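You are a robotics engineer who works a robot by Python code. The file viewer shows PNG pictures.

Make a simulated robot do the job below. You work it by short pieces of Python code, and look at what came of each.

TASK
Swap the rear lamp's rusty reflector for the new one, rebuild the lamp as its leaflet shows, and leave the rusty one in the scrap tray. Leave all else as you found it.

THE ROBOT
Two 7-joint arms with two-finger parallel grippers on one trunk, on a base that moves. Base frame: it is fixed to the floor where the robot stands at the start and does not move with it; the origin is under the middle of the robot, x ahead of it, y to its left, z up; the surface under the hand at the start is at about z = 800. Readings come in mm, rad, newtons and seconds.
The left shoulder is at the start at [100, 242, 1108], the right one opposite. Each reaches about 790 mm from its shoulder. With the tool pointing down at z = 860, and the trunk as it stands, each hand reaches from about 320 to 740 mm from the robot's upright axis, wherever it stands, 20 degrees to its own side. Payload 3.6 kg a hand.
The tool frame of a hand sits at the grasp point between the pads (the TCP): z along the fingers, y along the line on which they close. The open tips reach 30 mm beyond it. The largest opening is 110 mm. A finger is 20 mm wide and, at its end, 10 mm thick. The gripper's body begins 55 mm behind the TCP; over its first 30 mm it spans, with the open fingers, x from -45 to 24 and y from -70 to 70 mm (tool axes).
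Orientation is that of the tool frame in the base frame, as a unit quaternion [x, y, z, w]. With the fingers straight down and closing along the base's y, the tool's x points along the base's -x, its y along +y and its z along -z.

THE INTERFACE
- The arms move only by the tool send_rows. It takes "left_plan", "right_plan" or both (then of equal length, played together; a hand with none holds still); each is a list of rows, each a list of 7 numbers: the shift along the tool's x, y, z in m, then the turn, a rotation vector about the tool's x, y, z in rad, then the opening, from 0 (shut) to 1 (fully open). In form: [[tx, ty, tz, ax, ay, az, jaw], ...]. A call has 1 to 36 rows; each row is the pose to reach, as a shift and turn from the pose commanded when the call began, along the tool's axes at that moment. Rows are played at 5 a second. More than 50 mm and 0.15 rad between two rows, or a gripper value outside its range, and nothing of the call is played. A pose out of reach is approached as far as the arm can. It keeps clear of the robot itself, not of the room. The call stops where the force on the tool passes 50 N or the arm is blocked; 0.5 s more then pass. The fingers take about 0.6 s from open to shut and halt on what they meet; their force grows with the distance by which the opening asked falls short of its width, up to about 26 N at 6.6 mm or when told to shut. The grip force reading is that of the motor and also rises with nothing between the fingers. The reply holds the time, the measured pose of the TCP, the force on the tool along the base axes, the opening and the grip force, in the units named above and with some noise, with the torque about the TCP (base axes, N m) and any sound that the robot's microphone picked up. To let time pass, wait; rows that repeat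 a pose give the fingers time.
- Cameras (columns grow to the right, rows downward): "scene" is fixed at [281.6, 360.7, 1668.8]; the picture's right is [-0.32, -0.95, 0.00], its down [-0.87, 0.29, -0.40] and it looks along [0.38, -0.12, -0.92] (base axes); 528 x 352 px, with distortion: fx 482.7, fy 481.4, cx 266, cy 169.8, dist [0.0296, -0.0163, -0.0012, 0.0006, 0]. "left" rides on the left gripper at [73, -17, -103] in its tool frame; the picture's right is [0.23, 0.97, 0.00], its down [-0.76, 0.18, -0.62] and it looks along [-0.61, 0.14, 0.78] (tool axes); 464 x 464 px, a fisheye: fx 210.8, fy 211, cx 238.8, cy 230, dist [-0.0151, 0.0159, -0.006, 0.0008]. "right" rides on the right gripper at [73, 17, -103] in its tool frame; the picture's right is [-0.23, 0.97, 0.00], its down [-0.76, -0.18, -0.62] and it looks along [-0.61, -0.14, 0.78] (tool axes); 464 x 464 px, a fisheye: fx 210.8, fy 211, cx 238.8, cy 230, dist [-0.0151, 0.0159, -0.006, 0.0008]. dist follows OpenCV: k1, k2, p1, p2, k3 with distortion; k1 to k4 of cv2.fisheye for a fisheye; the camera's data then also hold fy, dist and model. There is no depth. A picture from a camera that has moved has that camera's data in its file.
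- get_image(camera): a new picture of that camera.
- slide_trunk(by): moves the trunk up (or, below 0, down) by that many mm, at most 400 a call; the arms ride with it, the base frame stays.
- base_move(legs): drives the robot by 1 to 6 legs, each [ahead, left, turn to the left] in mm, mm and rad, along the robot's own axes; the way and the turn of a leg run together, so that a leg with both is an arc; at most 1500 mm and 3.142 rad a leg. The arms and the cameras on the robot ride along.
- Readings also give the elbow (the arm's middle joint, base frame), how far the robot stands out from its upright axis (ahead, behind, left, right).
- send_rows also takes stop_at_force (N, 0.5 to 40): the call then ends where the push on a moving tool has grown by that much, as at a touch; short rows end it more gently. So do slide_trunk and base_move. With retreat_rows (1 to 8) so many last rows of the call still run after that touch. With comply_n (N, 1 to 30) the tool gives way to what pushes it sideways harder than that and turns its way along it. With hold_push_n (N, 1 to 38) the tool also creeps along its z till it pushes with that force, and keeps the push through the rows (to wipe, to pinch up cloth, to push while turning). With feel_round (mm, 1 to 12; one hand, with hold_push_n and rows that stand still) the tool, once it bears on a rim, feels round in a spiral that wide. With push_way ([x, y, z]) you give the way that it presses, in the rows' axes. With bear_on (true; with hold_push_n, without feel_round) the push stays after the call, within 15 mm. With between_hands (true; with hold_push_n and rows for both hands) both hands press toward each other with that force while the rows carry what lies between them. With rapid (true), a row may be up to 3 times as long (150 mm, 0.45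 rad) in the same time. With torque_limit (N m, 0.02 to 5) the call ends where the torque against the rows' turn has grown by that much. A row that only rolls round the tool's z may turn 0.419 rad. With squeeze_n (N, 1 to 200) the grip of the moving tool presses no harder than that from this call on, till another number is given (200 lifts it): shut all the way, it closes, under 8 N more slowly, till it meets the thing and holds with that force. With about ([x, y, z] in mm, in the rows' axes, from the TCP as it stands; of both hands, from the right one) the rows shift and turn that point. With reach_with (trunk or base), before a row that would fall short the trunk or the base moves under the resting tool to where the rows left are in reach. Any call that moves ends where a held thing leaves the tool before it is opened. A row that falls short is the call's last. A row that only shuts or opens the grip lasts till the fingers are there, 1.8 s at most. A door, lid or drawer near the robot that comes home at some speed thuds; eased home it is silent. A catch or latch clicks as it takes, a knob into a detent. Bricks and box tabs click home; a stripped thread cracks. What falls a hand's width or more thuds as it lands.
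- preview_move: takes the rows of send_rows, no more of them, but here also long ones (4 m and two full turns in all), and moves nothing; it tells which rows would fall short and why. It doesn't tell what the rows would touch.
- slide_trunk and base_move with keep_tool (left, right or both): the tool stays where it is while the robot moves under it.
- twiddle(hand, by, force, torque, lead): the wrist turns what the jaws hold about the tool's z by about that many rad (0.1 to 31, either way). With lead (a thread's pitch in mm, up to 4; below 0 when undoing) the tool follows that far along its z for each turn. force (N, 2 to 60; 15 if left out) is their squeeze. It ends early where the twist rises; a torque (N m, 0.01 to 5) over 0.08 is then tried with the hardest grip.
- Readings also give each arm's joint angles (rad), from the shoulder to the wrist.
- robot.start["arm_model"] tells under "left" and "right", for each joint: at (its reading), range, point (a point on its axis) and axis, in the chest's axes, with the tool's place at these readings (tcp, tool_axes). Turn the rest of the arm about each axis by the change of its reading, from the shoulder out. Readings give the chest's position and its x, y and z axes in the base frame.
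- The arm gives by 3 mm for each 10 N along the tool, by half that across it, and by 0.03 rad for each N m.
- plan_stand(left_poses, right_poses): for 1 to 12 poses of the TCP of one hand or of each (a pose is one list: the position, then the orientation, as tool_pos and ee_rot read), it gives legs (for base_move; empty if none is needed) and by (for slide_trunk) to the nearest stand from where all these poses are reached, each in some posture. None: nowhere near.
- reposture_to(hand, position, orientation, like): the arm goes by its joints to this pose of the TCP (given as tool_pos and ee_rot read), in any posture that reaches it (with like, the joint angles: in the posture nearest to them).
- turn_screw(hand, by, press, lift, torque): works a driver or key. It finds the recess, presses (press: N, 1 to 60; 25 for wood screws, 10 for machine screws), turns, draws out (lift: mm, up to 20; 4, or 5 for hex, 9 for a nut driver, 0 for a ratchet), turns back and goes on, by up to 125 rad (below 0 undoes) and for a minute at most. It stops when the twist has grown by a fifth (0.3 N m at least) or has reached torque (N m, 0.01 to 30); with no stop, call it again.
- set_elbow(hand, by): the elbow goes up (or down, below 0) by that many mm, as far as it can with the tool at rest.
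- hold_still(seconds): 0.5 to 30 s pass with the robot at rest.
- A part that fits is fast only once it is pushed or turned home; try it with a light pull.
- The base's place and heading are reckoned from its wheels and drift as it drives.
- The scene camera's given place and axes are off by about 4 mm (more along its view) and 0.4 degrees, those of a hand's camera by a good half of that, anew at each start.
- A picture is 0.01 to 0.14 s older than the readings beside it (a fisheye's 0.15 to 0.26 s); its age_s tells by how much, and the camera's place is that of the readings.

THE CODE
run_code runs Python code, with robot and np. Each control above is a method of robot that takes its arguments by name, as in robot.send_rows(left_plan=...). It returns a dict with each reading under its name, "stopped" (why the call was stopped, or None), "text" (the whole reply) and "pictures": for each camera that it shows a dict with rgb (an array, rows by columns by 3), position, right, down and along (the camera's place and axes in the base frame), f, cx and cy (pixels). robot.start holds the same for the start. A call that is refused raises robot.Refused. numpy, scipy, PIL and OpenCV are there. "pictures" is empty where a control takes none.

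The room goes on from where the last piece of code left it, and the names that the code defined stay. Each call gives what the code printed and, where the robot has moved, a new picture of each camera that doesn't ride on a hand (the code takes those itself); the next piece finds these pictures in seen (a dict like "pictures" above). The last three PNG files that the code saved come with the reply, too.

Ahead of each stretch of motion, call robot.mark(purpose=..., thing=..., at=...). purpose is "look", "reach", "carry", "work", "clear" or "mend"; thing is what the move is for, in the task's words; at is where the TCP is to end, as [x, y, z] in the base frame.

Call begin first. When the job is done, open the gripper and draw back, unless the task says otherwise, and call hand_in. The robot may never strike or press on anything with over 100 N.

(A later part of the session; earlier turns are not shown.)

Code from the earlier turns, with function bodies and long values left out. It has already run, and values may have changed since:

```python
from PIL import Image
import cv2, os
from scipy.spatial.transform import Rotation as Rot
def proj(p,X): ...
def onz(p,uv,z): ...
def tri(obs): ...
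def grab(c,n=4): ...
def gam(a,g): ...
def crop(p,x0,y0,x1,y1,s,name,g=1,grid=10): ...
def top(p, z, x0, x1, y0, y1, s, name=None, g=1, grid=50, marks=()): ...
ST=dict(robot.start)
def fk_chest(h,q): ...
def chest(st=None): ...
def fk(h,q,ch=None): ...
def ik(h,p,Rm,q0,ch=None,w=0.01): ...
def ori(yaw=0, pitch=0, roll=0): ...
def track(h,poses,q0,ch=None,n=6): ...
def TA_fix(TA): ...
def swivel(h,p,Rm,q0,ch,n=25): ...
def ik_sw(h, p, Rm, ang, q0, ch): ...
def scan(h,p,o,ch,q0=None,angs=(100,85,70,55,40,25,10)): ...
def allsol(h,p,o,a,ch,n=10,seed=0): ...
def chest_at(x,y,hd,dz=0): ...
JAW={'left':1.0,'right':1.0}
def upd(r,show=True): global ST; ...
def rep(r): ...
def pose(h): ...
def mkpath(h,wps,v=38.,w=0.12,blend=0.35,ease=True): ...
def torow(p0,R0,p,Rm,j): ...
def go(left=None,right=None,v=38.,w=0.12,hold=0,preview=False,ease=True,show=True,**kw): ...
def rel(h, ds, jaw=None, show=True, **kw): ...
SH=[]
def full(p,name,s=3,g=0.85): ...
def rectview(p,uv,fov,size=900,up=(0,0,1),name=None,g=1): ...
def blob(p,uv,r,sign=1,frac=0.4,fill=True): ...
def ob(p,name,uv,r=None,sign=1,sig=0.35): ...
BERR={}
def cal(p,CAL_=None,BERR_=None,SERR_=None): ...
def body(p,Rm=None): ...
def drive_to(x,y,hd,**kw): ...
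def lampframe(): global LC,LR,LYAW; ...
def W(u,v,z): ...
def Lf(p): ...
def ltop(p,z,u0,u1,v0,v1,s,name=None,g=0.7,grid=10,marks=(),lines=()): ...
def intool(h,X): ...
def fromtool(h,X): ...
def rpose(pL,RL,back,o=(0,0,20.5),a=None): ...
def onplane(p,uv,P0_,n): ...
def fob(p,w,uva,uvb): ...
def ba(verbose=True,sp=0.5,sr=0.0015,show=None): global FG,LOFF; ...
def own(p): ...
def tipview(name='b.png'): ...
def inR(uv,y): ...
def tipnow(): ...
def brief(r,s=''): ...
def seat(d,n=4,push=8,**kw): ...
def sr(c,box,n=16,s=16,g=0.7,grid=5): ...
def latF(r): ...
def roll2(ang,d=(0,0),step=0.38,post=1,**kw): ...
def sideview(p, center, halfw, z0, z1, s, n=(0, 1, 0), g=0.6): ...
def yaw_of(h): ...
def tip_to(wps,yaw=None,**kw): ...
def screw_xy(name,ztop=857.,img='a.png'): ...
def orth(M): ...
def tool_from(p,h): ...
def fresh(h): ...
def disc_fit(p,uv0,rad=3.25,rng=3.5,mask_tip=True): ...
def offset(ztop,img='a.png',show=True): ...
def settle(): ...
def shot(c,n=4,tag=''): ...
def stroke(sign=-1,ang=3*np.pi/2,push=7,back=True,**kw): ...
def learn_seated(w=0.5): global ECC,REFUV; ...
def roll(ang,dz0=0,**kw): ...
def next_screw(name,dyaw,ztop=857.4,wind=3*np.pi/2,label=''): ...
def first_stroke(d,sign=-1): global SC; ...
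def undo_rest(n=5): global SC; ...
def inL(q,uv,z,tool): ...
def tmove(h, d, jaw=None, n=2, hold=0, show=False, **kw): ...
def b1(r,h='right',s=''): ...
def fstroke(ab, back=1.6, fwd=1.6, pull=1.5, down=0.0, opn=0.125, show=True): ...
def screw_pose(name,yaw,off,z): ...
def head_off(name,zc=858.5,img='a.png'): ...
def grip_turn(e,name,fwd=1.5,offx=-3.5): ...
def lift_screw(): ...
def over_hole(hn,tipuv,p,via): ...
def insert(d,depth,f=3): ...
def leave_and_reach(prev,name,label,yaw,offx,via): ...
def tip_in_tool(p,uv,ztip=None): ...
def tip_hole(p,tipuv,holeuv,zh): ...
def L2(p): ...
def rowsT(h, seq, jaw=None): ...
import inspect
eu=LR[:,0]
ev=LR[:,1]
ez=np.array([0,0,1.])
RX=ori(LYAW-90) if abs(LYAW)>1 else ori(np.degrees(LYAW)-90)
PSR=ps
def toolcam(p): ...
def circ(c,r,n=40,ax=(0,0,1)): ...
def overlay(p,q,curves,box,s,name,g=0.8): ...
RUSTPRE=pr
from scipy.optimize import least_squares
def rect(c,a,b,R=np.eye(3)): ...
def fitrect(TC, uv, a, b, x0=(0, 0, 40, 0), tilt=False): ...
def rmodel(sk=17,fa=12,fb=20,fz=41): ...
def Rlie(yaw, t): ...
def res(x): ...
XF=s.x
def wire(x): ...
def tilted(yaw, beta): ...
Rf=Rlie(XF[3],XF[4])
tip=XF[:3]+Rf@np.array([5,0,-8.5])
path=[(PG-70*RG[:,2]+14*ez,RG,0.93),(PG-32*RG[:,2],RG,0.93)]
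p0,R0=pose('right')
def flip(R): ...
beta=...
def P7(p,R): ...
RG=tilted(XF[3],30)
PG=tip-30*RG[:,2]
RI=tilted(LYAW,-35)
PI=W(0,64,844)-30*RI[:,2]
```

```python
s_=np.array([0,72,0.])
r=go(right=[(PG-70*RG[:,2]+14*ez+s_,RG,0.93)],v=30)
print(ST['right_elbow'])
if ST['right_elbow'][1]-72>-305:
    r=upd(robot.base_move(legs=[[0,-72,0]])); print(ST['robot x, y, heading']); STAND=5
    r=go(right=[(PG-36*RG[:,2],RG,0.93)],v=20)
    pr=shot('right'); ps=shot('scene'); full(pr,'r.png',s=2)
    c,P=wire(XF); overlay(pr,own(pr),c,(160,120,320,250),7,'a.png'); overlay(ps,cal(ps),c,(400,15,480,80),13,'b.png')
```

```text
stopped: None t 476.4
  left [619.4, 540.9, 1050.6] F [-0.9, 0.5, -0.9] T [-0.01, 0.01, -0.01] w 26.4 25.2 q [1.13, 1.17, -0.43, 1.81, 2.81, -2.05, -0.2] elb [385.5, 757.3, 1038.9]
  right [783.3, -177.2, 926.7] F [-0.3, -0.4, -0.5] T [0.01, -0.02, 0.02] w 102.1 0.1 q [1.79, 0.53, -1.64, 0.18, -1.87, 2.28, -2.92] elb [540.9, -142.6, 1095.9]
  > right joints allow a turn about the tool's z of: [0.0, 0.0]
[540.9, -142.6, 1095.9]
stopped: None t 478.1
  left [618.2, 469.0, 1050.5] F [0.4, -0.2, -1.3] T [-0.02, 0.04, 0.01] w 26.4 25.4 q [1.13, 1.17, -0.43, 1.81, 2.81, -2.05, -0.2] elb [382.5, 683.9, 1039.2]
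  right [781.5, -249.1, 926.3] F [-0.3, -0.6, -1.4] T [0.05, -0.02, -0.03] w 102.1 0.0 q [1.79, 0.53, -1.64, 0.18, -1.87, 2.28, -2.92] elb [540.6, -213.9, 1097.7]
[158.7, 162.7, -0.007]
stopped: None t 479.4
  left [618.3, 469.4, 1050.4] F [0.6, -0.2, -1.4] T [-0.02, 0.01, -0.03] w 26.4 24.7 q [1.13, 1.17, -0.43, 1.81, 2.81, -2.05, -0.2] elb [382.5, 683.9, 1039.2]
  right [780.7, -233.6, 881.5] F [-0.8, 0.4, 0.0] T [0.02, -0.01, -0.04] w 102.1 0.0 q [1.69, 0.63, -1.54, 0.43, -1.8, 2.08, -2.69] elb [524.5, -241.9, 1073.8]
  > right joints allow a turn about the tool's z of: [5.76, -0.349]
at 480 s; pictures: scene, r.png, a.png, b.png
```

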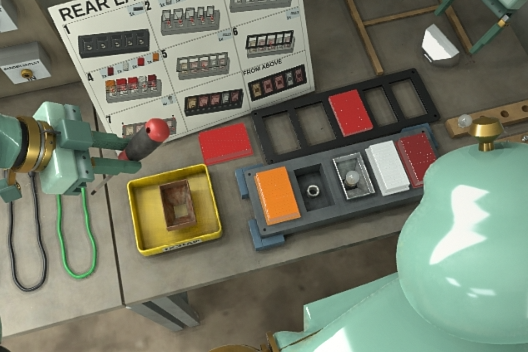

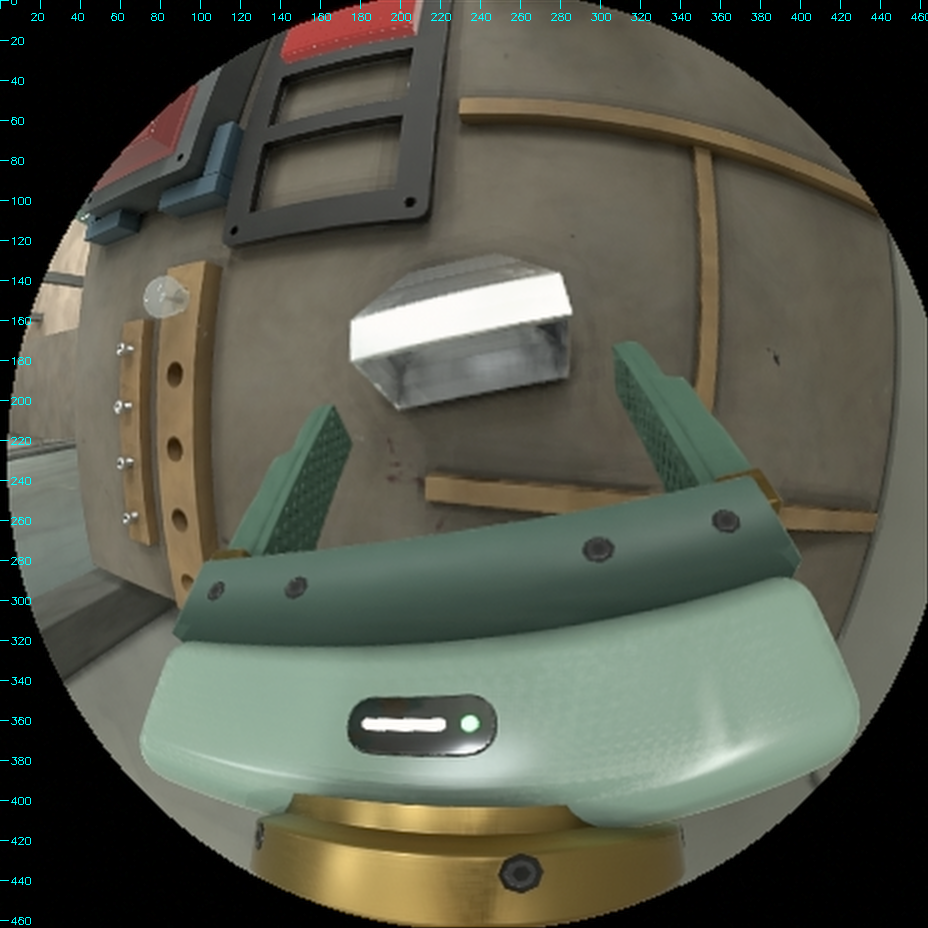

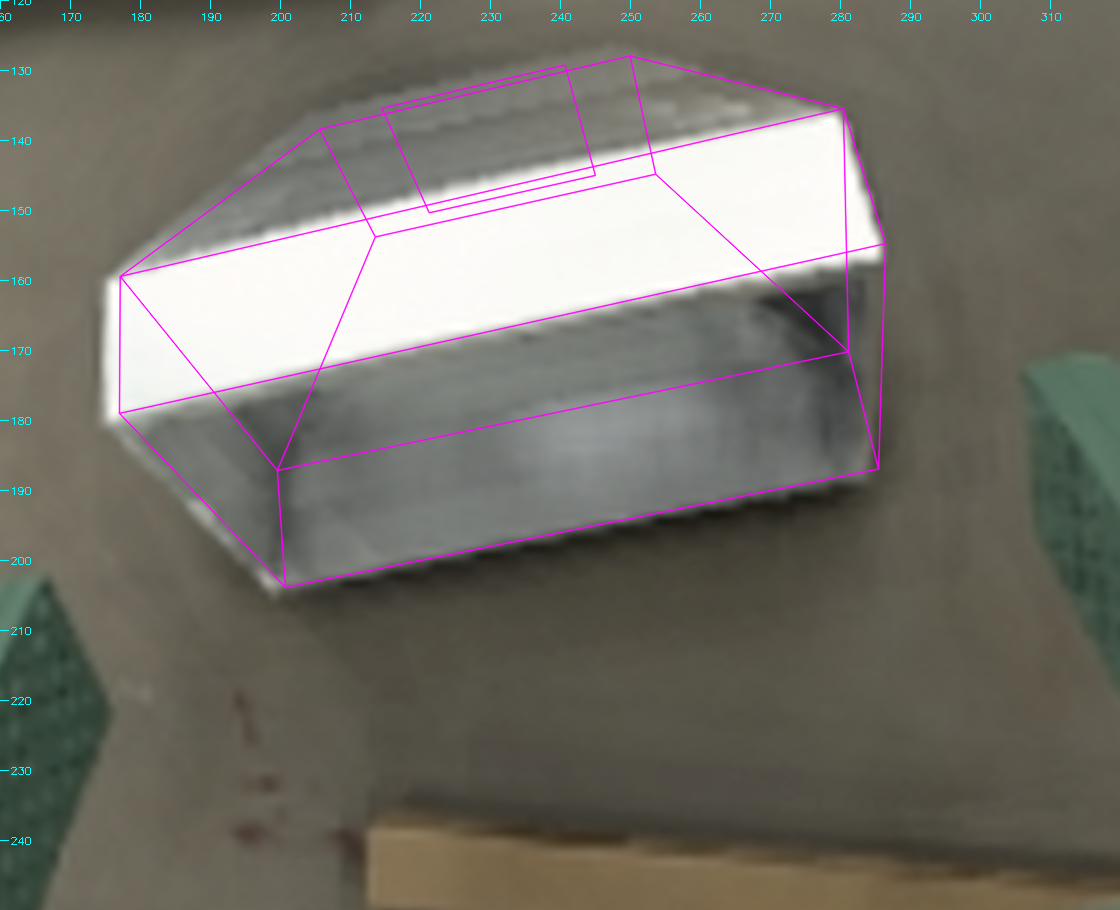

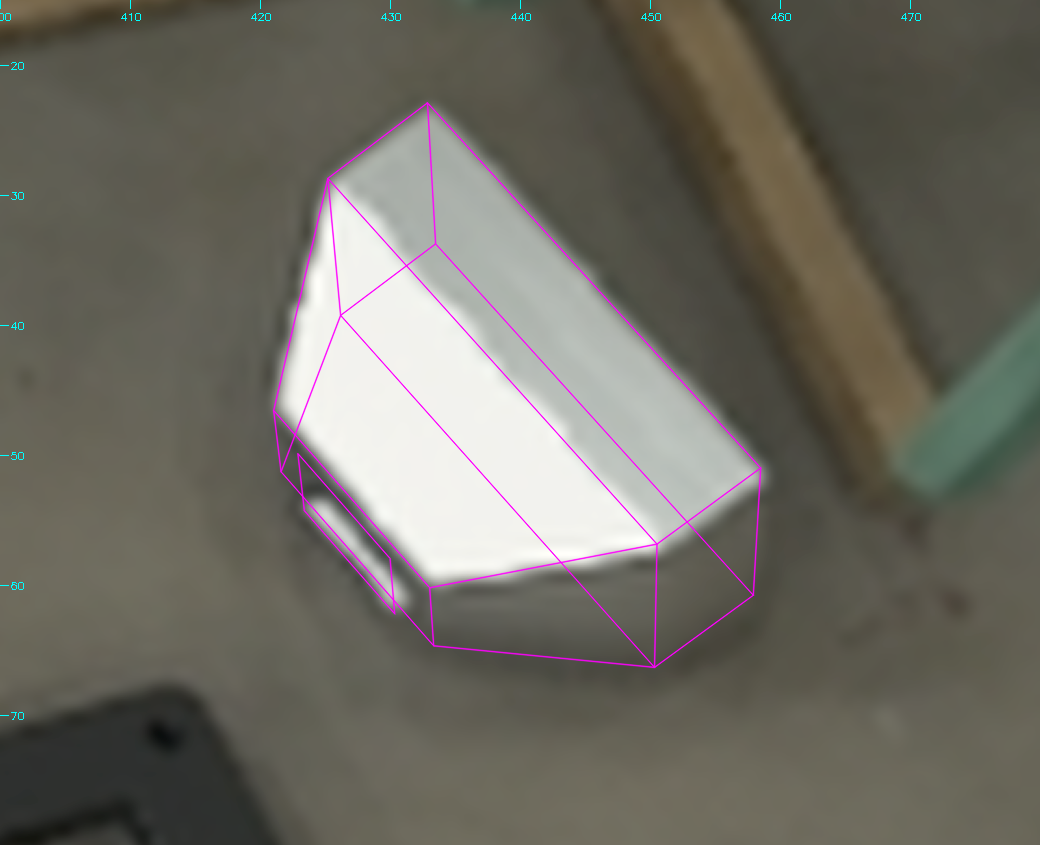

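```python
def fit6(p,uv,x0):
    # reflector pose in tool frame; corners: rim (+x,-y),(+x,+y),(-x,+y),(-x,-y) of the tool-like frame (z into the reflector), then skirt (+x,-y),(+x,+y)
    TC=toolcam(p)
    def P(x):
        R=Rot.from_rotvec(x[3:6]).as_matrix()
        M=np.vstack([rect((0,0,0),26.5,41.5),rect((0,0,x[6]),26.5,41.5)[:2]]); return M@R.T+x[:3]
    ok=[i for i,u in enumerate(uv) if u is not None]; U=np.array([uv[i] for i in ok],float)
    s=least_squares(lambda x:np.r_[(proj(TC,P(x)[ok])-U).ravel(),(x[6]-19.5)*0.3],list(x0)+[19.5])
    return s.x,s.fun.round(1)
x,f=fit6(pr,[(175,180.3),(286,156.5),(285,188),(199,205),(175.4,160),(280,135.6)],(0,0,55,0,0.6,0))
print(x.round(3),f,np.degrees(x[3:6]))
Rr=Rot.from_rotvec(x[3:6]).as_matrix(); tp,tR=pr['tool']; print('world centre',tp+tR@x[:3],'axis',tR@Rr[:,2],'long',tR@Rr[:,1])
tipT=x[:3]+Rr@np.array([-4,0,8.5]); print('shift',tipT-[0,0,30])
```

```text
[-3.9000e-02 -7.6600e-01  5.3468e+01 -3.0000e-03  6.3700e-01  8.0000e-03
  1.9320e+01] [ 0.   0.2  0.1 -0.2 -0.1  0.1  0.2 -0.1 -0.2 -0.2 -0.1  0.2 -0.1] [-0.16745839 36.51999761  0.45461165]
world centre [ 774.14226214 -207.92607514  834.4427487 ] axis [-0.1902322   0.89712104 -0.39872992] long [ 0.97840902  0.20667016 -0.0017976 ]
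shift [ 1.80505866 -0.74787026 32.67975932]
at 480 s; pictures: none, as the robot has not moved
```

```python
rows=[[x_/1000,y/1000,z/1000,0,0,a,j] for x_,y,z,a,j in [(0.9,-0.4,10,0.003,0.9),(1.8,-0.75,22,0.006,0.87),(2.2,-0.75,30,0.006,0.85),(2.3,-0.75,33.3,0.006,0.85)]]
r=upd(robot.send_rows(right_plan=rows),False); JAW['right']=0.85
r=rel('right',[0*ez,0*ez],jaw=0.0,squeeze_n=200)
pg=shot('right'); print(ST['right_mean force'])
r=rel('right',[2*ez,6*ez,12*ez,20*ez,28*ez,34*ez])
pr=shot('right'); crop(pg,150,120,320,260,6,'a.png',g=0.8); crop(pr,150,120,320,260,6,'b.png',g=0.8); print(ST['right_mean force'])
```

```text
stopped: None t 482.1
  left [618.2, 469.3, 1050.5] F [0.7, 0.4, -0.9] T [-0.01, -0.01, 0.01] w 26.4 25.8 q [1.13, 1.17, -0.43, 1.81, 2.81, -2.05, -0.2] elb [382.5, 683.9, 1039.2]
  right [777.7, -216.3, 854.3] F [0.6, -0.1, -0.5] T [-0.01, 0.0, 0.01] w 82.9 25.4 q [1.62, 0.68, -1.48, 0.6, -1.77, 1.96, -2.53] elb [513.7, -253.7, 1058.5]
  > right joints allow a turn about the tool's z of: [5.585, -0.349]
[0.19, 0.0, 0.14]
stopped: None t 484.2
  left [618.3, 469.4, 1050.4] F [0.0, -0.7, -1.3] T [0.03, 0.0, 0.02] w 26.4 25.6 q [1.13, 1.17, -0.43, 1.81, 2.8, -2.05, -0.2] elb [382.5, 683.9, 1039.2]
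  right [776.6, -215.7, 886.9] F [-0.3, 0.8, -1.0] T [-0.01, -0.03, -0.02] w 82.9 25.7 q [1.68, 0.71, -1.5, 0.66, -1.78, 2.01, -2.5] elb [510.6, -261.4, 1076.0]
  > right joints allow a turn about the tool's z of: [5.585, -0.524]
[-0.17, -0.03, -0.73]
at 485 s; pictures: scene, a.png, b.png
```

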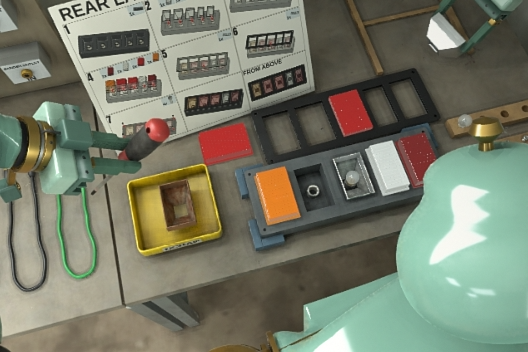

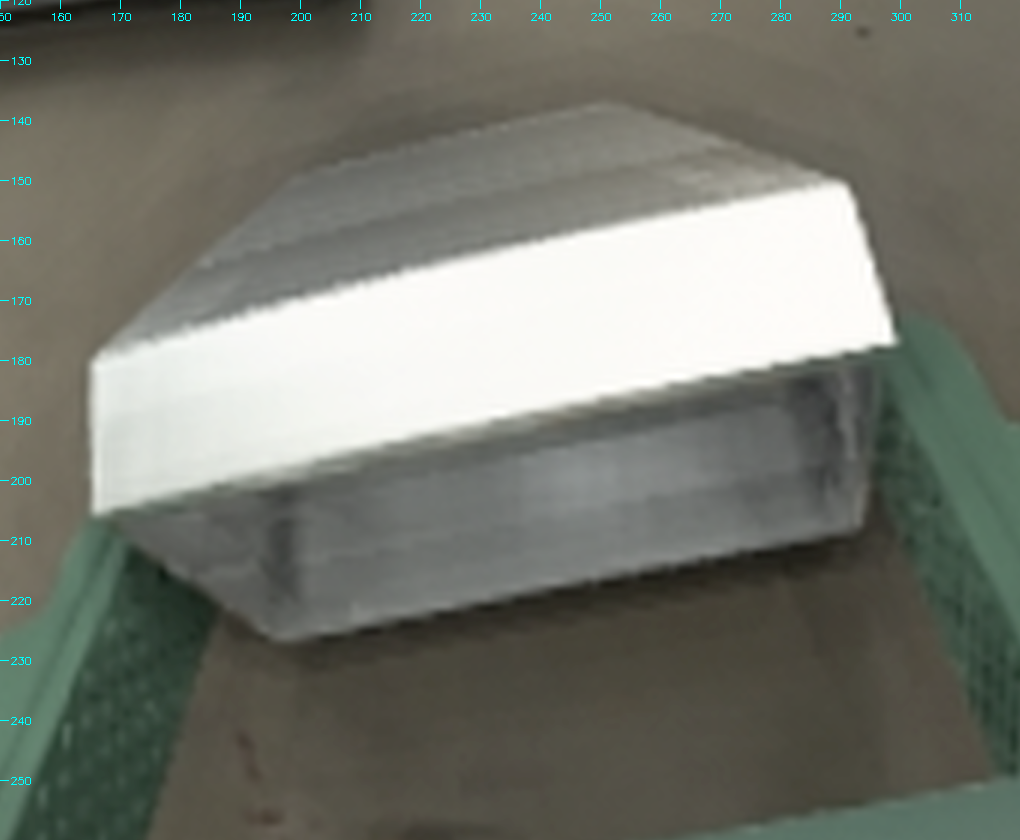

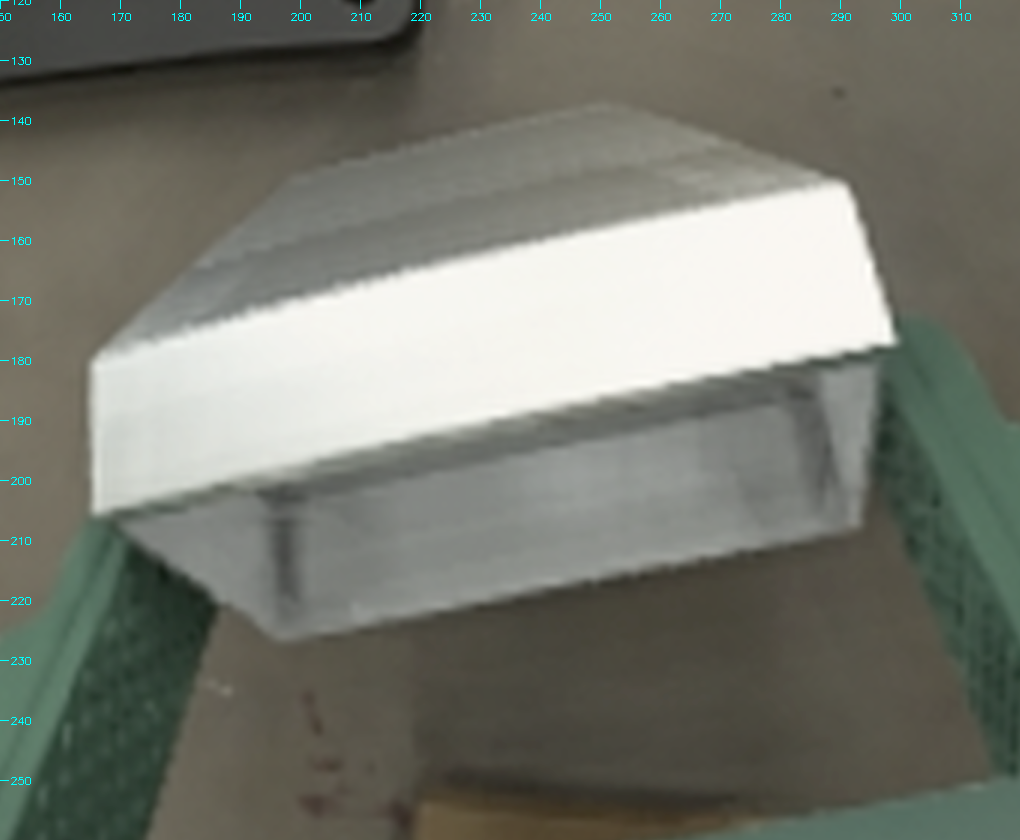

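```python
XH,f=fit6(pr,[(165.5,205.8),(299.3,177.2),(293.4,207.8),(196,227.3),(165.3,180),(291,150.4)],(0,0,20,0,0.6,0))
print(XH.round(3),f,np.degrees(XH[3:6])); INHAND=pr
RH=Rot.from_rotvec(XH[3:6]).as_matrix()
def hand_for(rimc,Rw=RX):
    R=Rw@RH.T; return rimc-R@XH[:3],R
robot.mark(purpose='carry',thing='new reflector',at=hand_for(W(0,64,853))[0].round(1).tolist())
r=drive_to(128.4,279.6,-0.1); STAND=6; print(ST['robot x, y, heading'])
p0,R0=pose('right')
Pi,Ri=hand_for(W(0,64,905)); Pj,_=hand_for(W(0,62,930))
path=[(p0+np.array([-25,15,45.]),tilted(8,18),0.0),(Pj+np.array([50,-70,8.]),tilted(0,-25),0.0),(Pj,Ri,0.0),(Pi,Ri,0.0)]
go(right=path,v=25,preview=True)
r=go(right=path,v=25,w=0.1)
pr=shot('right'); ps=shot('scene'); full(pr,'r.png',s=2); crop(ps,260,130,380,230,9,'s.png',g=0.8)
```

```text
[-2.4740e+00  4.5100e-01  2.1667e+01  1.0000e-02  6.4200e-01  4.0000e-03
  1.9142e+01] [ 0.   0.3 -0.  -0.2  0.1  0.1 -0.2 -0.1  0.  -0.1 -0.   0.1 -0.1] [ 0.57869777 36.77251359  0.25461017]
stopped: None t 486.6
  left [587.9, 583.4, 1050.1] F [-0.6, -0.4, -1.6] T [0.02, -0.01, 0.01] w 26.4 25.5 q [1.13, 1.17, -0.43, 1.81, 2.81, -2.05, -0.2] elb [350.1, 802.1, 1042.2]
  right [747.5, -100.1, 887.2] F [-0.3, 0.1, -0.3] T [0.02, -0.02, 0.0] w 82.9 25.8 q [1.68, 0.71, -1.5, 0.66, -1.78, 2.01, -2.5] elb [481.6, -146.9, 1075.4]
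[125.3, 278.4, 0.001]
[125.3, 278.4, 0.001]
18 rows; every row is in reach
stopped: None t 490.7
  left [587.8, 583.7, 1050.1] F [0.2, 0.2, -0.2] T [0.01, -0.01, -0.01] w 26.4 25.6 q [1.12, 1.17, -0.43, 1.81, 2.8, -2.05, -0.2] elb [348.1, 800.2, 1041.2]
  right [553.6, 190.5, 921.3] F [0.3, 0.0, -0.8] T [0.0, 0.02, 0.02] w 82.9 26.3 q [2.02, 0.1, -1.89, 1.76, -2.28, 2.4, -0.83] elb [534.0, 28.9, 1162.7]
  > right joints allow a turn about the tool's z of: [4.189, -2.269]
at 491 s; pictures: scene, r.png, s.png
```

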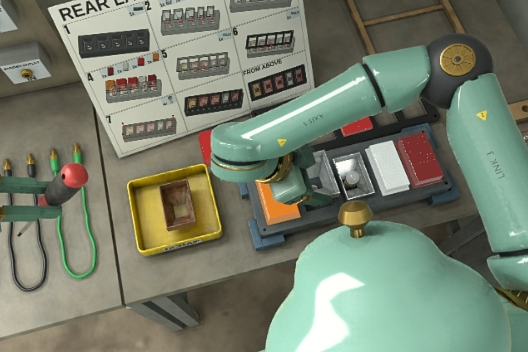

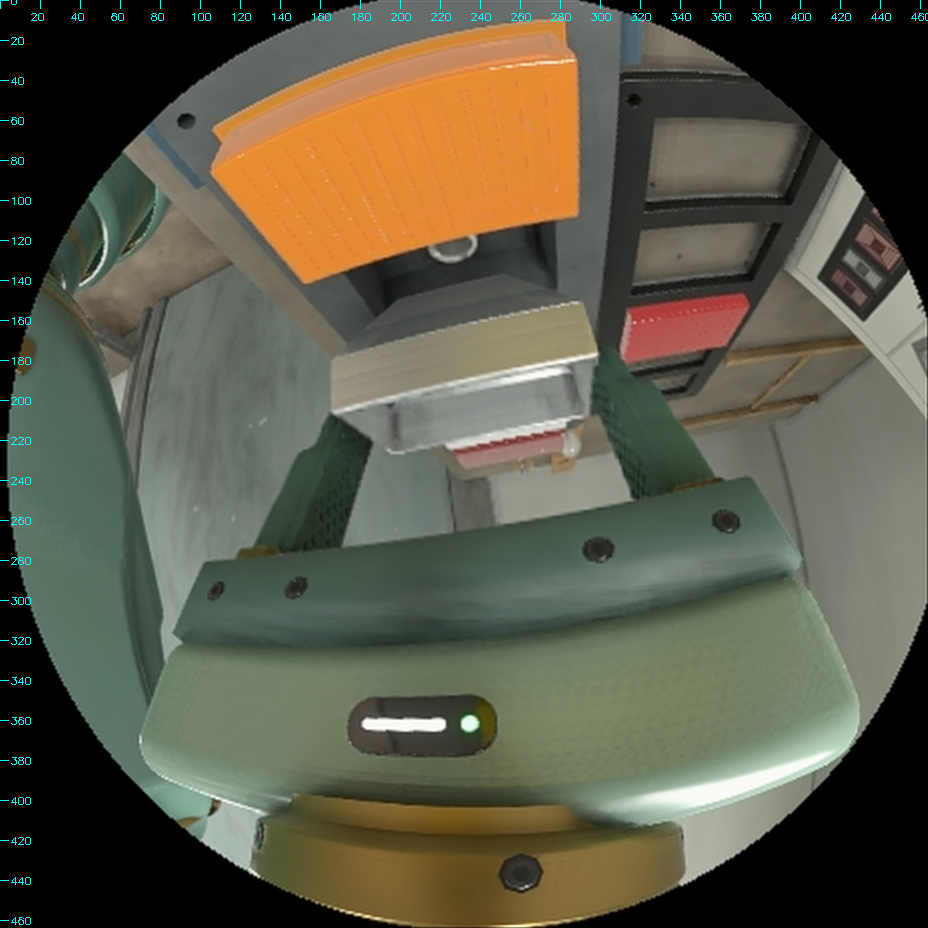

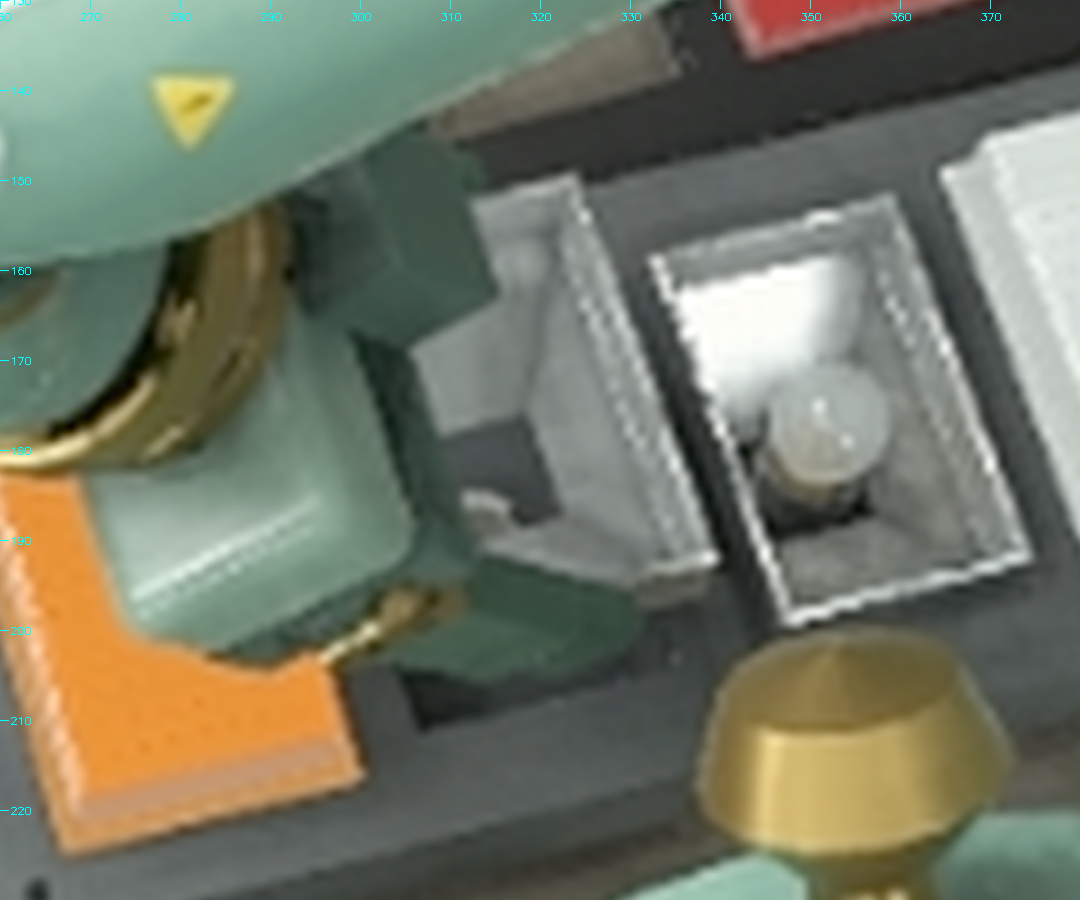

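```python
OVER=pr
def tile(items,s=14,h=9,name='a.png',g=0.8,cols=6):
    ims=[]
    for p,uv in items:
        x0,y0=int(round(uv[0]))-h,int(round(uv[1]))-h
        o=crop(p,x0,y0,x0+2*h,y0+2*h,s,None,g=g,grid=5); cv2.drawMarker(o,(int((uv[0]-x0)*s),int((uv[1]-y0)*s)),(255,0,255),cv2.MARKER_CROSS,9,1); ims.append(o)
    while len(ims)%cols: ims.append(np.zeros_like(ims[0]))
    Image.fromarray(np.vstack([np.hstack(ims[i:i+cols]) for i in range(0,len(ims),cols)])).save(name)
oA=[(130,89.5),(272.5,46),(289.5,127.8),(156.5,160.8),(128.7,81.3),(279.5,36.7)]
oB=[(106,85.5),(288.5,29),(289.5,107.8),(152.5,141.5),(93,60.5),(226.5,121)]
tile([(RUSTPRE,u) for u in oA]+[(OVER,u) for u in oB]+[(OVER,u) for u in [(165.5,205.8),(299.3,177.2),(293.4,207.8),(196,227.3),(165.3,180),(291,150.4)]])
```

```text
at 491 s; pictures: a.png
```

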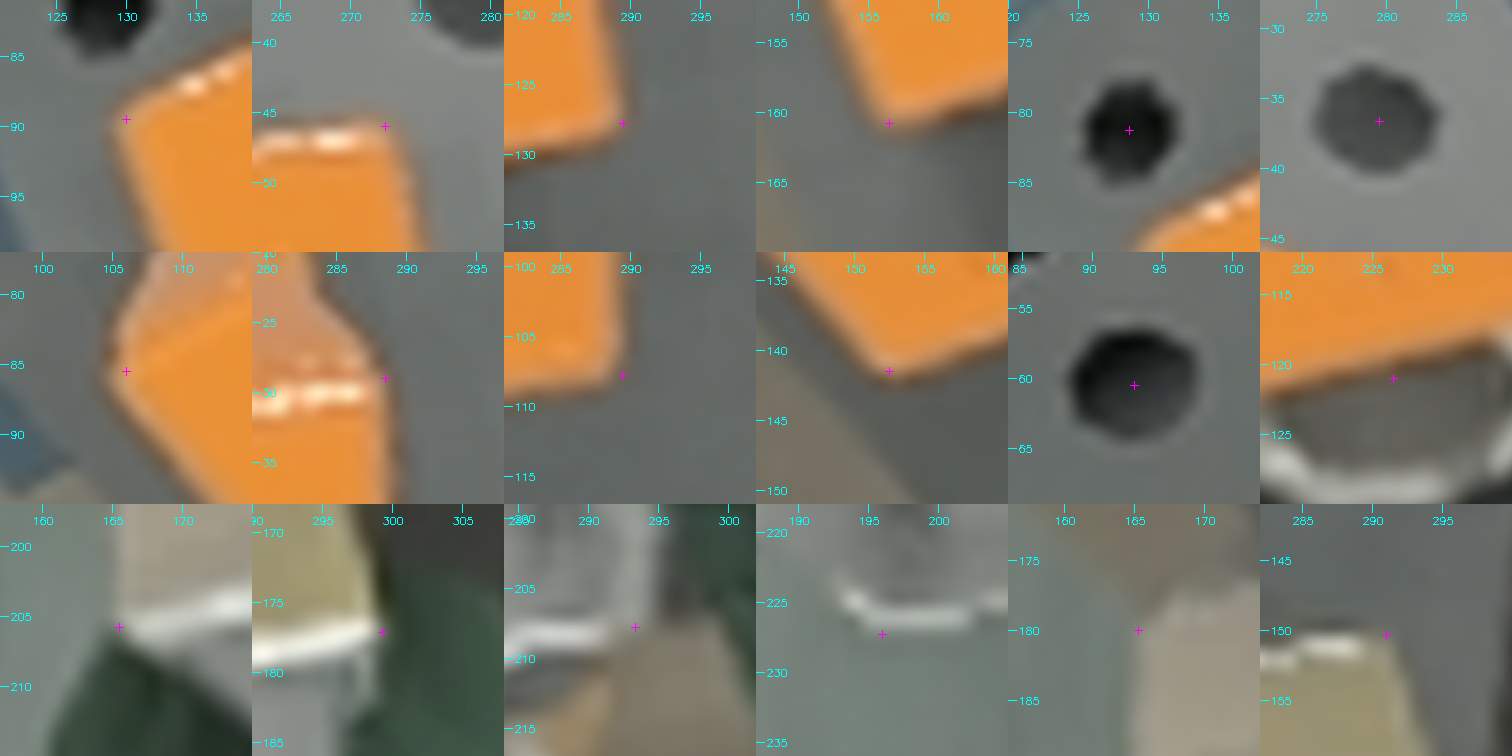

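```python
oA=np.array([(128.7,89.6),(273,45.5),(289.7,128.2),(156,161.3)]); oB=np.array([(104.7,86),(288.7,29),(289.3,108.3),(152.6,142.2)])
qA=own(RUSTPRE); tp,tR=RUSTPRE['tool']
SEAT=tp+tR@np.array([-1.58,-0.6,39.86]); print('seat',Lf(SEAT))
for z in (861,863,865,867):
    O=np.array([onz(qA,u,z) for u in oA]); print(z,Lf(O)[:,:2].round(1).tolist(),[np.linalg.norm(O[i]-O[(i+1)%4]).round(1) for i in range(4)])
for z in (838,840,842):
    Hh=np.array([onz(qA,u,z) for u in [(128.7,81.3),(279.3,36.6)]]); print(z,Lf(Hh).round(1).tolist(),np.linalg.norm(Hh[0]-Hh[1]))
def reg(p,X,uv,free=(0,1,2,3),c=None):
    # shift and yaw that carry reference points X into this picture's own reckoning
    q=own(p); X=np.array(X); c=X.mean(0) if c is None else c
    def T(x,Y=X):
        v=np.zeros(4); v[list(free)]=x; return (Y-c)@Rot.from_rotvec([0,0,v[3]]).as_matrix().T+c+v[:3]
    s=least_squares(lambda x:(proj(q,T(x))-uv).ravel(),np.zeros(len(free)))
    return (lambda Y:T(s.x,np.array(Y))),s.x,s.fun.round(1)
for z in (863,864.5):
    O=np.array([onz(qA,u,z) for u in oA]+[onz(qA,(128.7,81.3),840)])
    T,xx,f=reg(OVER,O,np.vstack([oB,(93,60.3)])); print(z,xx.round(3),f,'seat now',Lf(T(SEAT)).round(1))
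tp,tR=OVER['tool']; print('rim now',Lf(tp+tR@XH[:3]).round(1), np.degrees(Rot.from_matrix(tR@RH@RX.T).as_rotvec()).round(2))
print(tri([(cal(ps),(323.7,149.2)),(own(OVER),(293.4,207.8))]),tri([(cal(ps),(339.8,192.6)),(own(OVER),(196,227.3))]))
print([Lf(onz(cal(ps),u,905)).round(1) for u in [(323.7,149.2),(339.8,192.6)]],[Lf(onz(cal(PSR),u,852.3)).round(1) for u in [(321,161.3),(335.5,202.5)]])
```

```text
seat [-4.79810970e-01  6.37650319e+01  8.52268243e+02]
861 [[-47.0, 162.3], [45.2, 162.2], [45.2, 107.6], [-47.1, 107.5]] [np.float64(92.2), np.float64(54.6), np.float64(92.2), np.float64(54.8)]
863 [[-46.0, 161.9], [44.8, 161.8], [44.8, 108.1], [-46.1, 108.0]] [np.float64(90.8), np.float64(53.8), np.float64(90.9), np.float64(53.9)]
865 [[-45.1, 161.6], [44.4, 161.5], [44.4, 108.5], [-45.1, 108.5]] [np.float64(89.5), np.float64(53.0), np.float64(89.5), np.float64(53.1)]
867 [[-44.1, 161.2], [44.0, 161.1], [44.0, 109.0], [-44.1, 108.9]] [np.float64(88.1), np.float64(52.1), np.float64(88.1), np.float64(52.3)]
838 [[-56.2, 172.6, 838.0], [55.4, 172.6, 838.0]] 111.67151435581349
840 [[-55.3, 172.2, 840.0], [55.0, 172.1, 840.0]] 110.24654194295388
842 [[-54.3, 171.8, 842.0], [54.5, 171.7, 842.0]] 108.82156953009422
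863 [-0.484 -3.752 -0.047 -0.008] [-0.3  0.1  0.3  0.3  0.  -0.6 -0.4 -0.1  0.4  0.3] seat now [ -1.3  59.9 852.2]
864.5 [-0.533 -3.222 -0.501 -0.005] [-0.1  0.5  0.   0.4  0.1 -0.6 -0.1  0.   0.1 -0.4] seat now [ -1.2  60.5 851.8]
rim now [ -2.3  62.8 905.2] [-0.09 -0.02  0.11]
(array([591.1, 149. , 906.8]), [[0.1, 0.4], [1.0, 0.2]]) (array([508.6, 152.1, 905.8]), [[0.1, -0.3], [-0.5, -0.2]])
[array([ 40.9,  40. , 905. ]), array([-43.5,  38.4, 905. ])] [array([ 40.9,  38.9, 852.3]), array([-42.8,  38.3, 852.3])]
at 491 s; pictures: none, as the robot has not moved
```

```python
d=0.8*eu-1.6*ev
r=upd(robot.send_rows(right_plan=rowsT('right',[(0.6*d-8*ez,-0.15),(d-19*ez,-0.3),(d-27*ez,-0.3),(d-30*ez,-0.3)])))
pr=shot('right'); ps=shot('scene'); crop(pr,60,20,340,260,4,'r.png',g=0.8); crop(ps,260,130,380,230,9,'s.png',g=0.8)
tp,tR=pr['tool']; print('rim now',Lf(tp+tR@XH[:3]).round(1), np.degrees(Rot.from_matrix(tR@RH@RX.T).as_rotvec()).round(2))
O=np.array([onz(qA,u,865) for u in oA]+[onz(qA,(128.7,81.3),840)])
T,xx,f=reg(OVER,O,np.vstack([oB,(93,60.3)])); g=proj(own(pr),T(O)); print(g.round(1))
tile([(pr,u) for u in g],cols=5)
```

```text
stopped: None t 492.3
  left [587.8, 583.7, 1050.1] F [0.8, 0.2, -1.2] T [0.02, 0.02, 0.01] w 26.4 25.5 q [1.12, 1.17, -0.43, 1.81, 2.8, -2.05, -0.2] elb [348.1, 800.2, 1041.2]
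  right [554.8, 188.2, 890.3] F [0.4, -0.6, -0.4] T [0.04, 0.04, 0.01] w 82.9 26.4 q [1.95, 0.1, -1.92, 1.74, -2.31, 2.36, -0.79] elb [538.4, 28.6, 1141.3]
  > right joints allow a turn about the tool's z of: [4.189, -2.443]
rim now [6.000e-01 6.150e+01 8.759e+02] [ 0.02  0.1  -0.37]
[[ 81.8 129. ]
 [304.3  55. ]
 [298.6 142.8]
 [144.7 180.5]
 [ 69.6  90.5]]
at 493 s; pictures: scene, r.png, s.png, a.png
```

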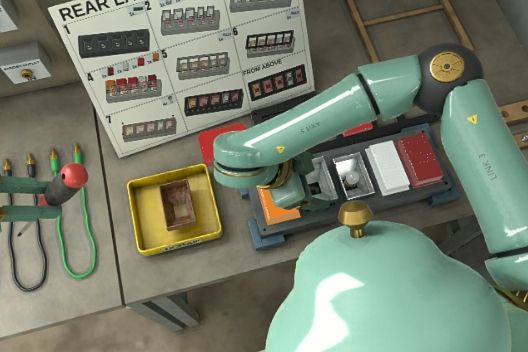

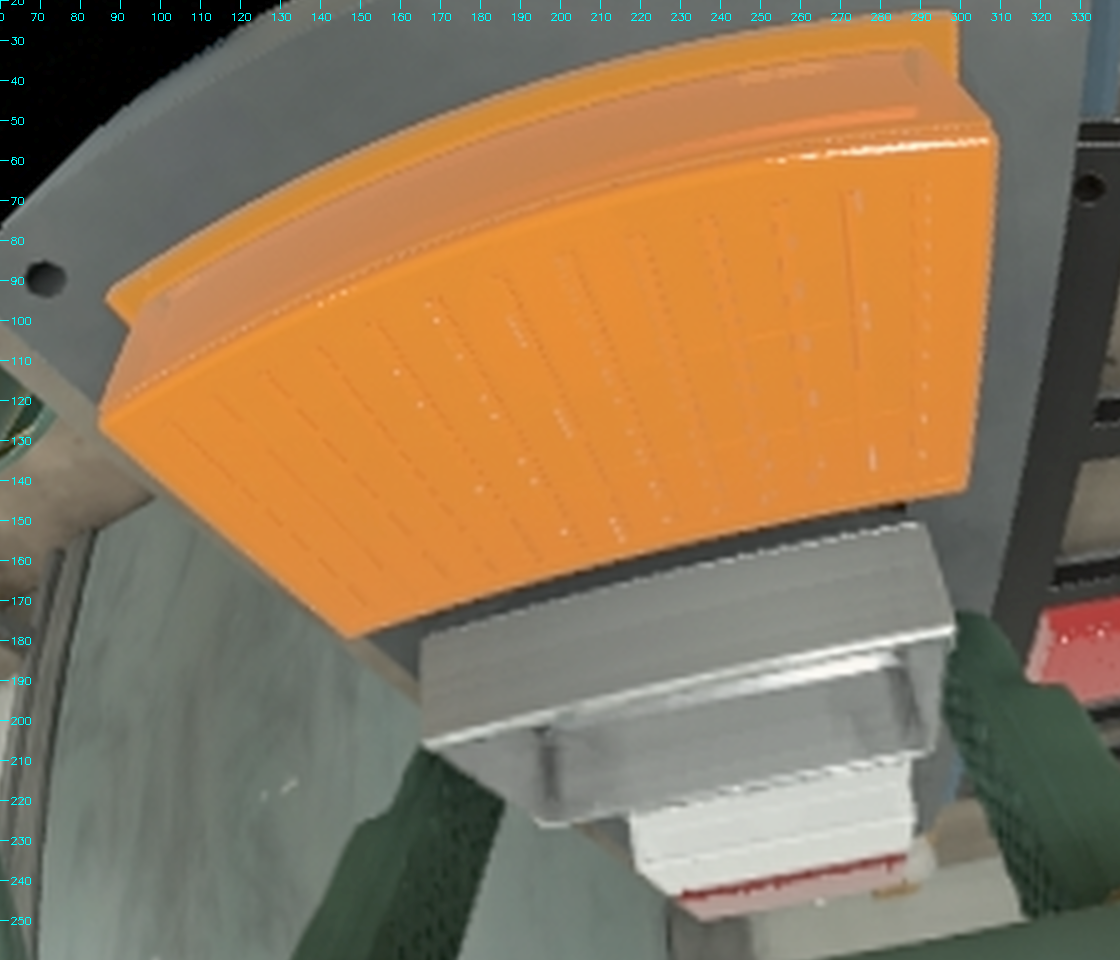

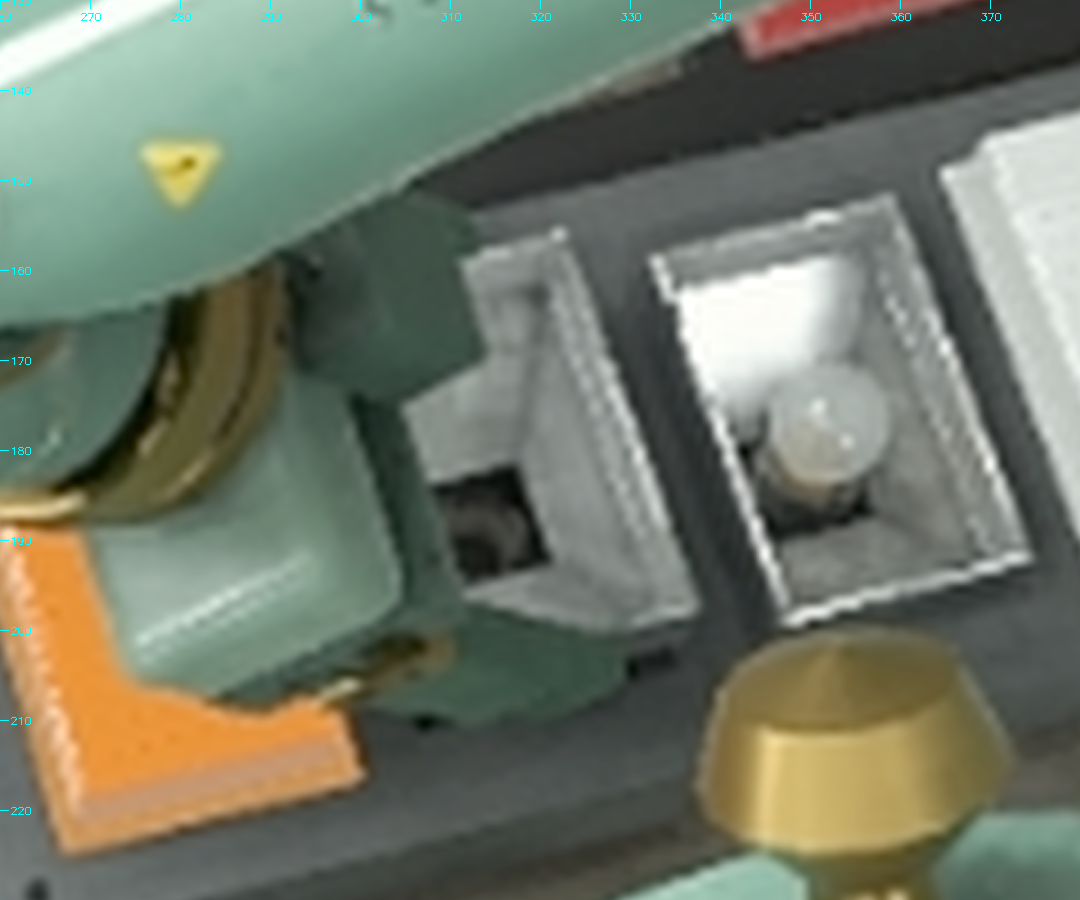

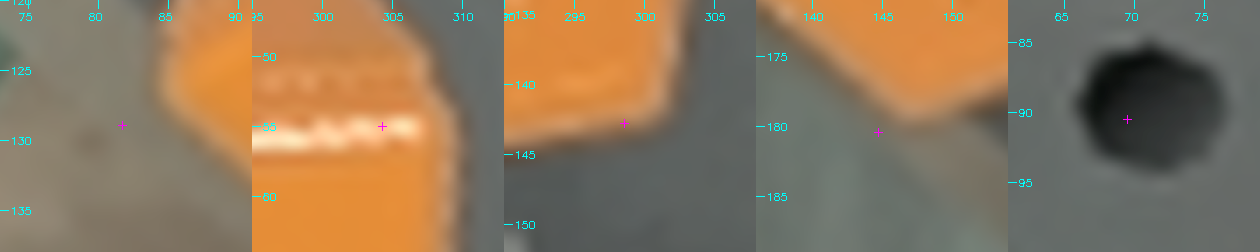

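```python
T,xx,f=reg(pr,O,np.array([(84.3,126.8),(309.5,54),(301.8,142.8),(146.9,180),(71.4,89.7)])); print(xx.round(3),f,'seat now',Lf(T(SEAT)).round(1))
print('rim now',Lf(tp+tR@XH[:3]).round(1))
print([Lf(onz(cal(ps),u,876.5)).round(1) for u in [(322.5,155.2),(337.8,198)]])
```

```text
[ 1.218e+00 -2.958e+00 -3.960e-01 -2.000e-03] [-0.3  0.7 -0.2  0.3  0.2 -0.4  0.2 -0.1  0.  -0.8] seat now [7.000e-01 6.090e+01 8.519e+02]
rim now [6.000e-01 6.150e+01 8.759e+02]
[array([ 42.1,  38.4, 876.5]), array([-43.1,  37.6, 876.5])]
at 493 s; pictures: none, as the robot has not moved
```

```python
d=-0.6*ev
r=rel('right',[d*0.7-4*ez,d-8*ez,d-12*ez,d-15*ez,d-18*ez,d-20*ez,d-22*ez,d-24*ez,d-25.5*ez],stop_at_force=3.0)
pr=shot('right'); ps=shot('scene'); crop(pr,60,20,340,260,4,'r.png',g=0.8); crop(ps,260,130,380,230,9,'s.png',g=0.8)
tp,tR=pr['tool']; print('rim now',Lf(tp+tR@XH[:3]).round(1),ST['right_mean force'])
```

```text
stopped: stopped in row 5 (right hand): the force on the tool changed by as much as was asked; the commanded pose now lies on the row's line, as far along as the tool got t 494.4
  left [587.9, 583.8, 1050.0] F [-0.1, 0.2, 0.0] T [-0.02, 0.0, -0.01] w 26.4 25.2 q [1.12, 1.17, -0.43, 1.81, 2.8, -2.05, -0.2] elb [348.1, 800.2, 1041.2]
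  right [553.8, 189.1, 877.8] F [3.0, -0.1, 1.6] T [0.03, -0.14, 0.01] w 82.9 26.0 q [1.92, 0.1, -1.93, 1.74, -2.32, 2.34, -0.76] elb [539.9, 30.0, 1130.8]
  > right joints allow a turn about the tool's z of: [4.014, -2.443]
  > stopped in row 5 (right hand): the force on the tool changed by as much as was asked; the commanded pose now lies on the row's line, as far along as the tool got
rim now [ -1.2  62.5 861.6] [1.77, 0.7, 0.42]
at 495 s; pictures: scene, r.png, s.png
```

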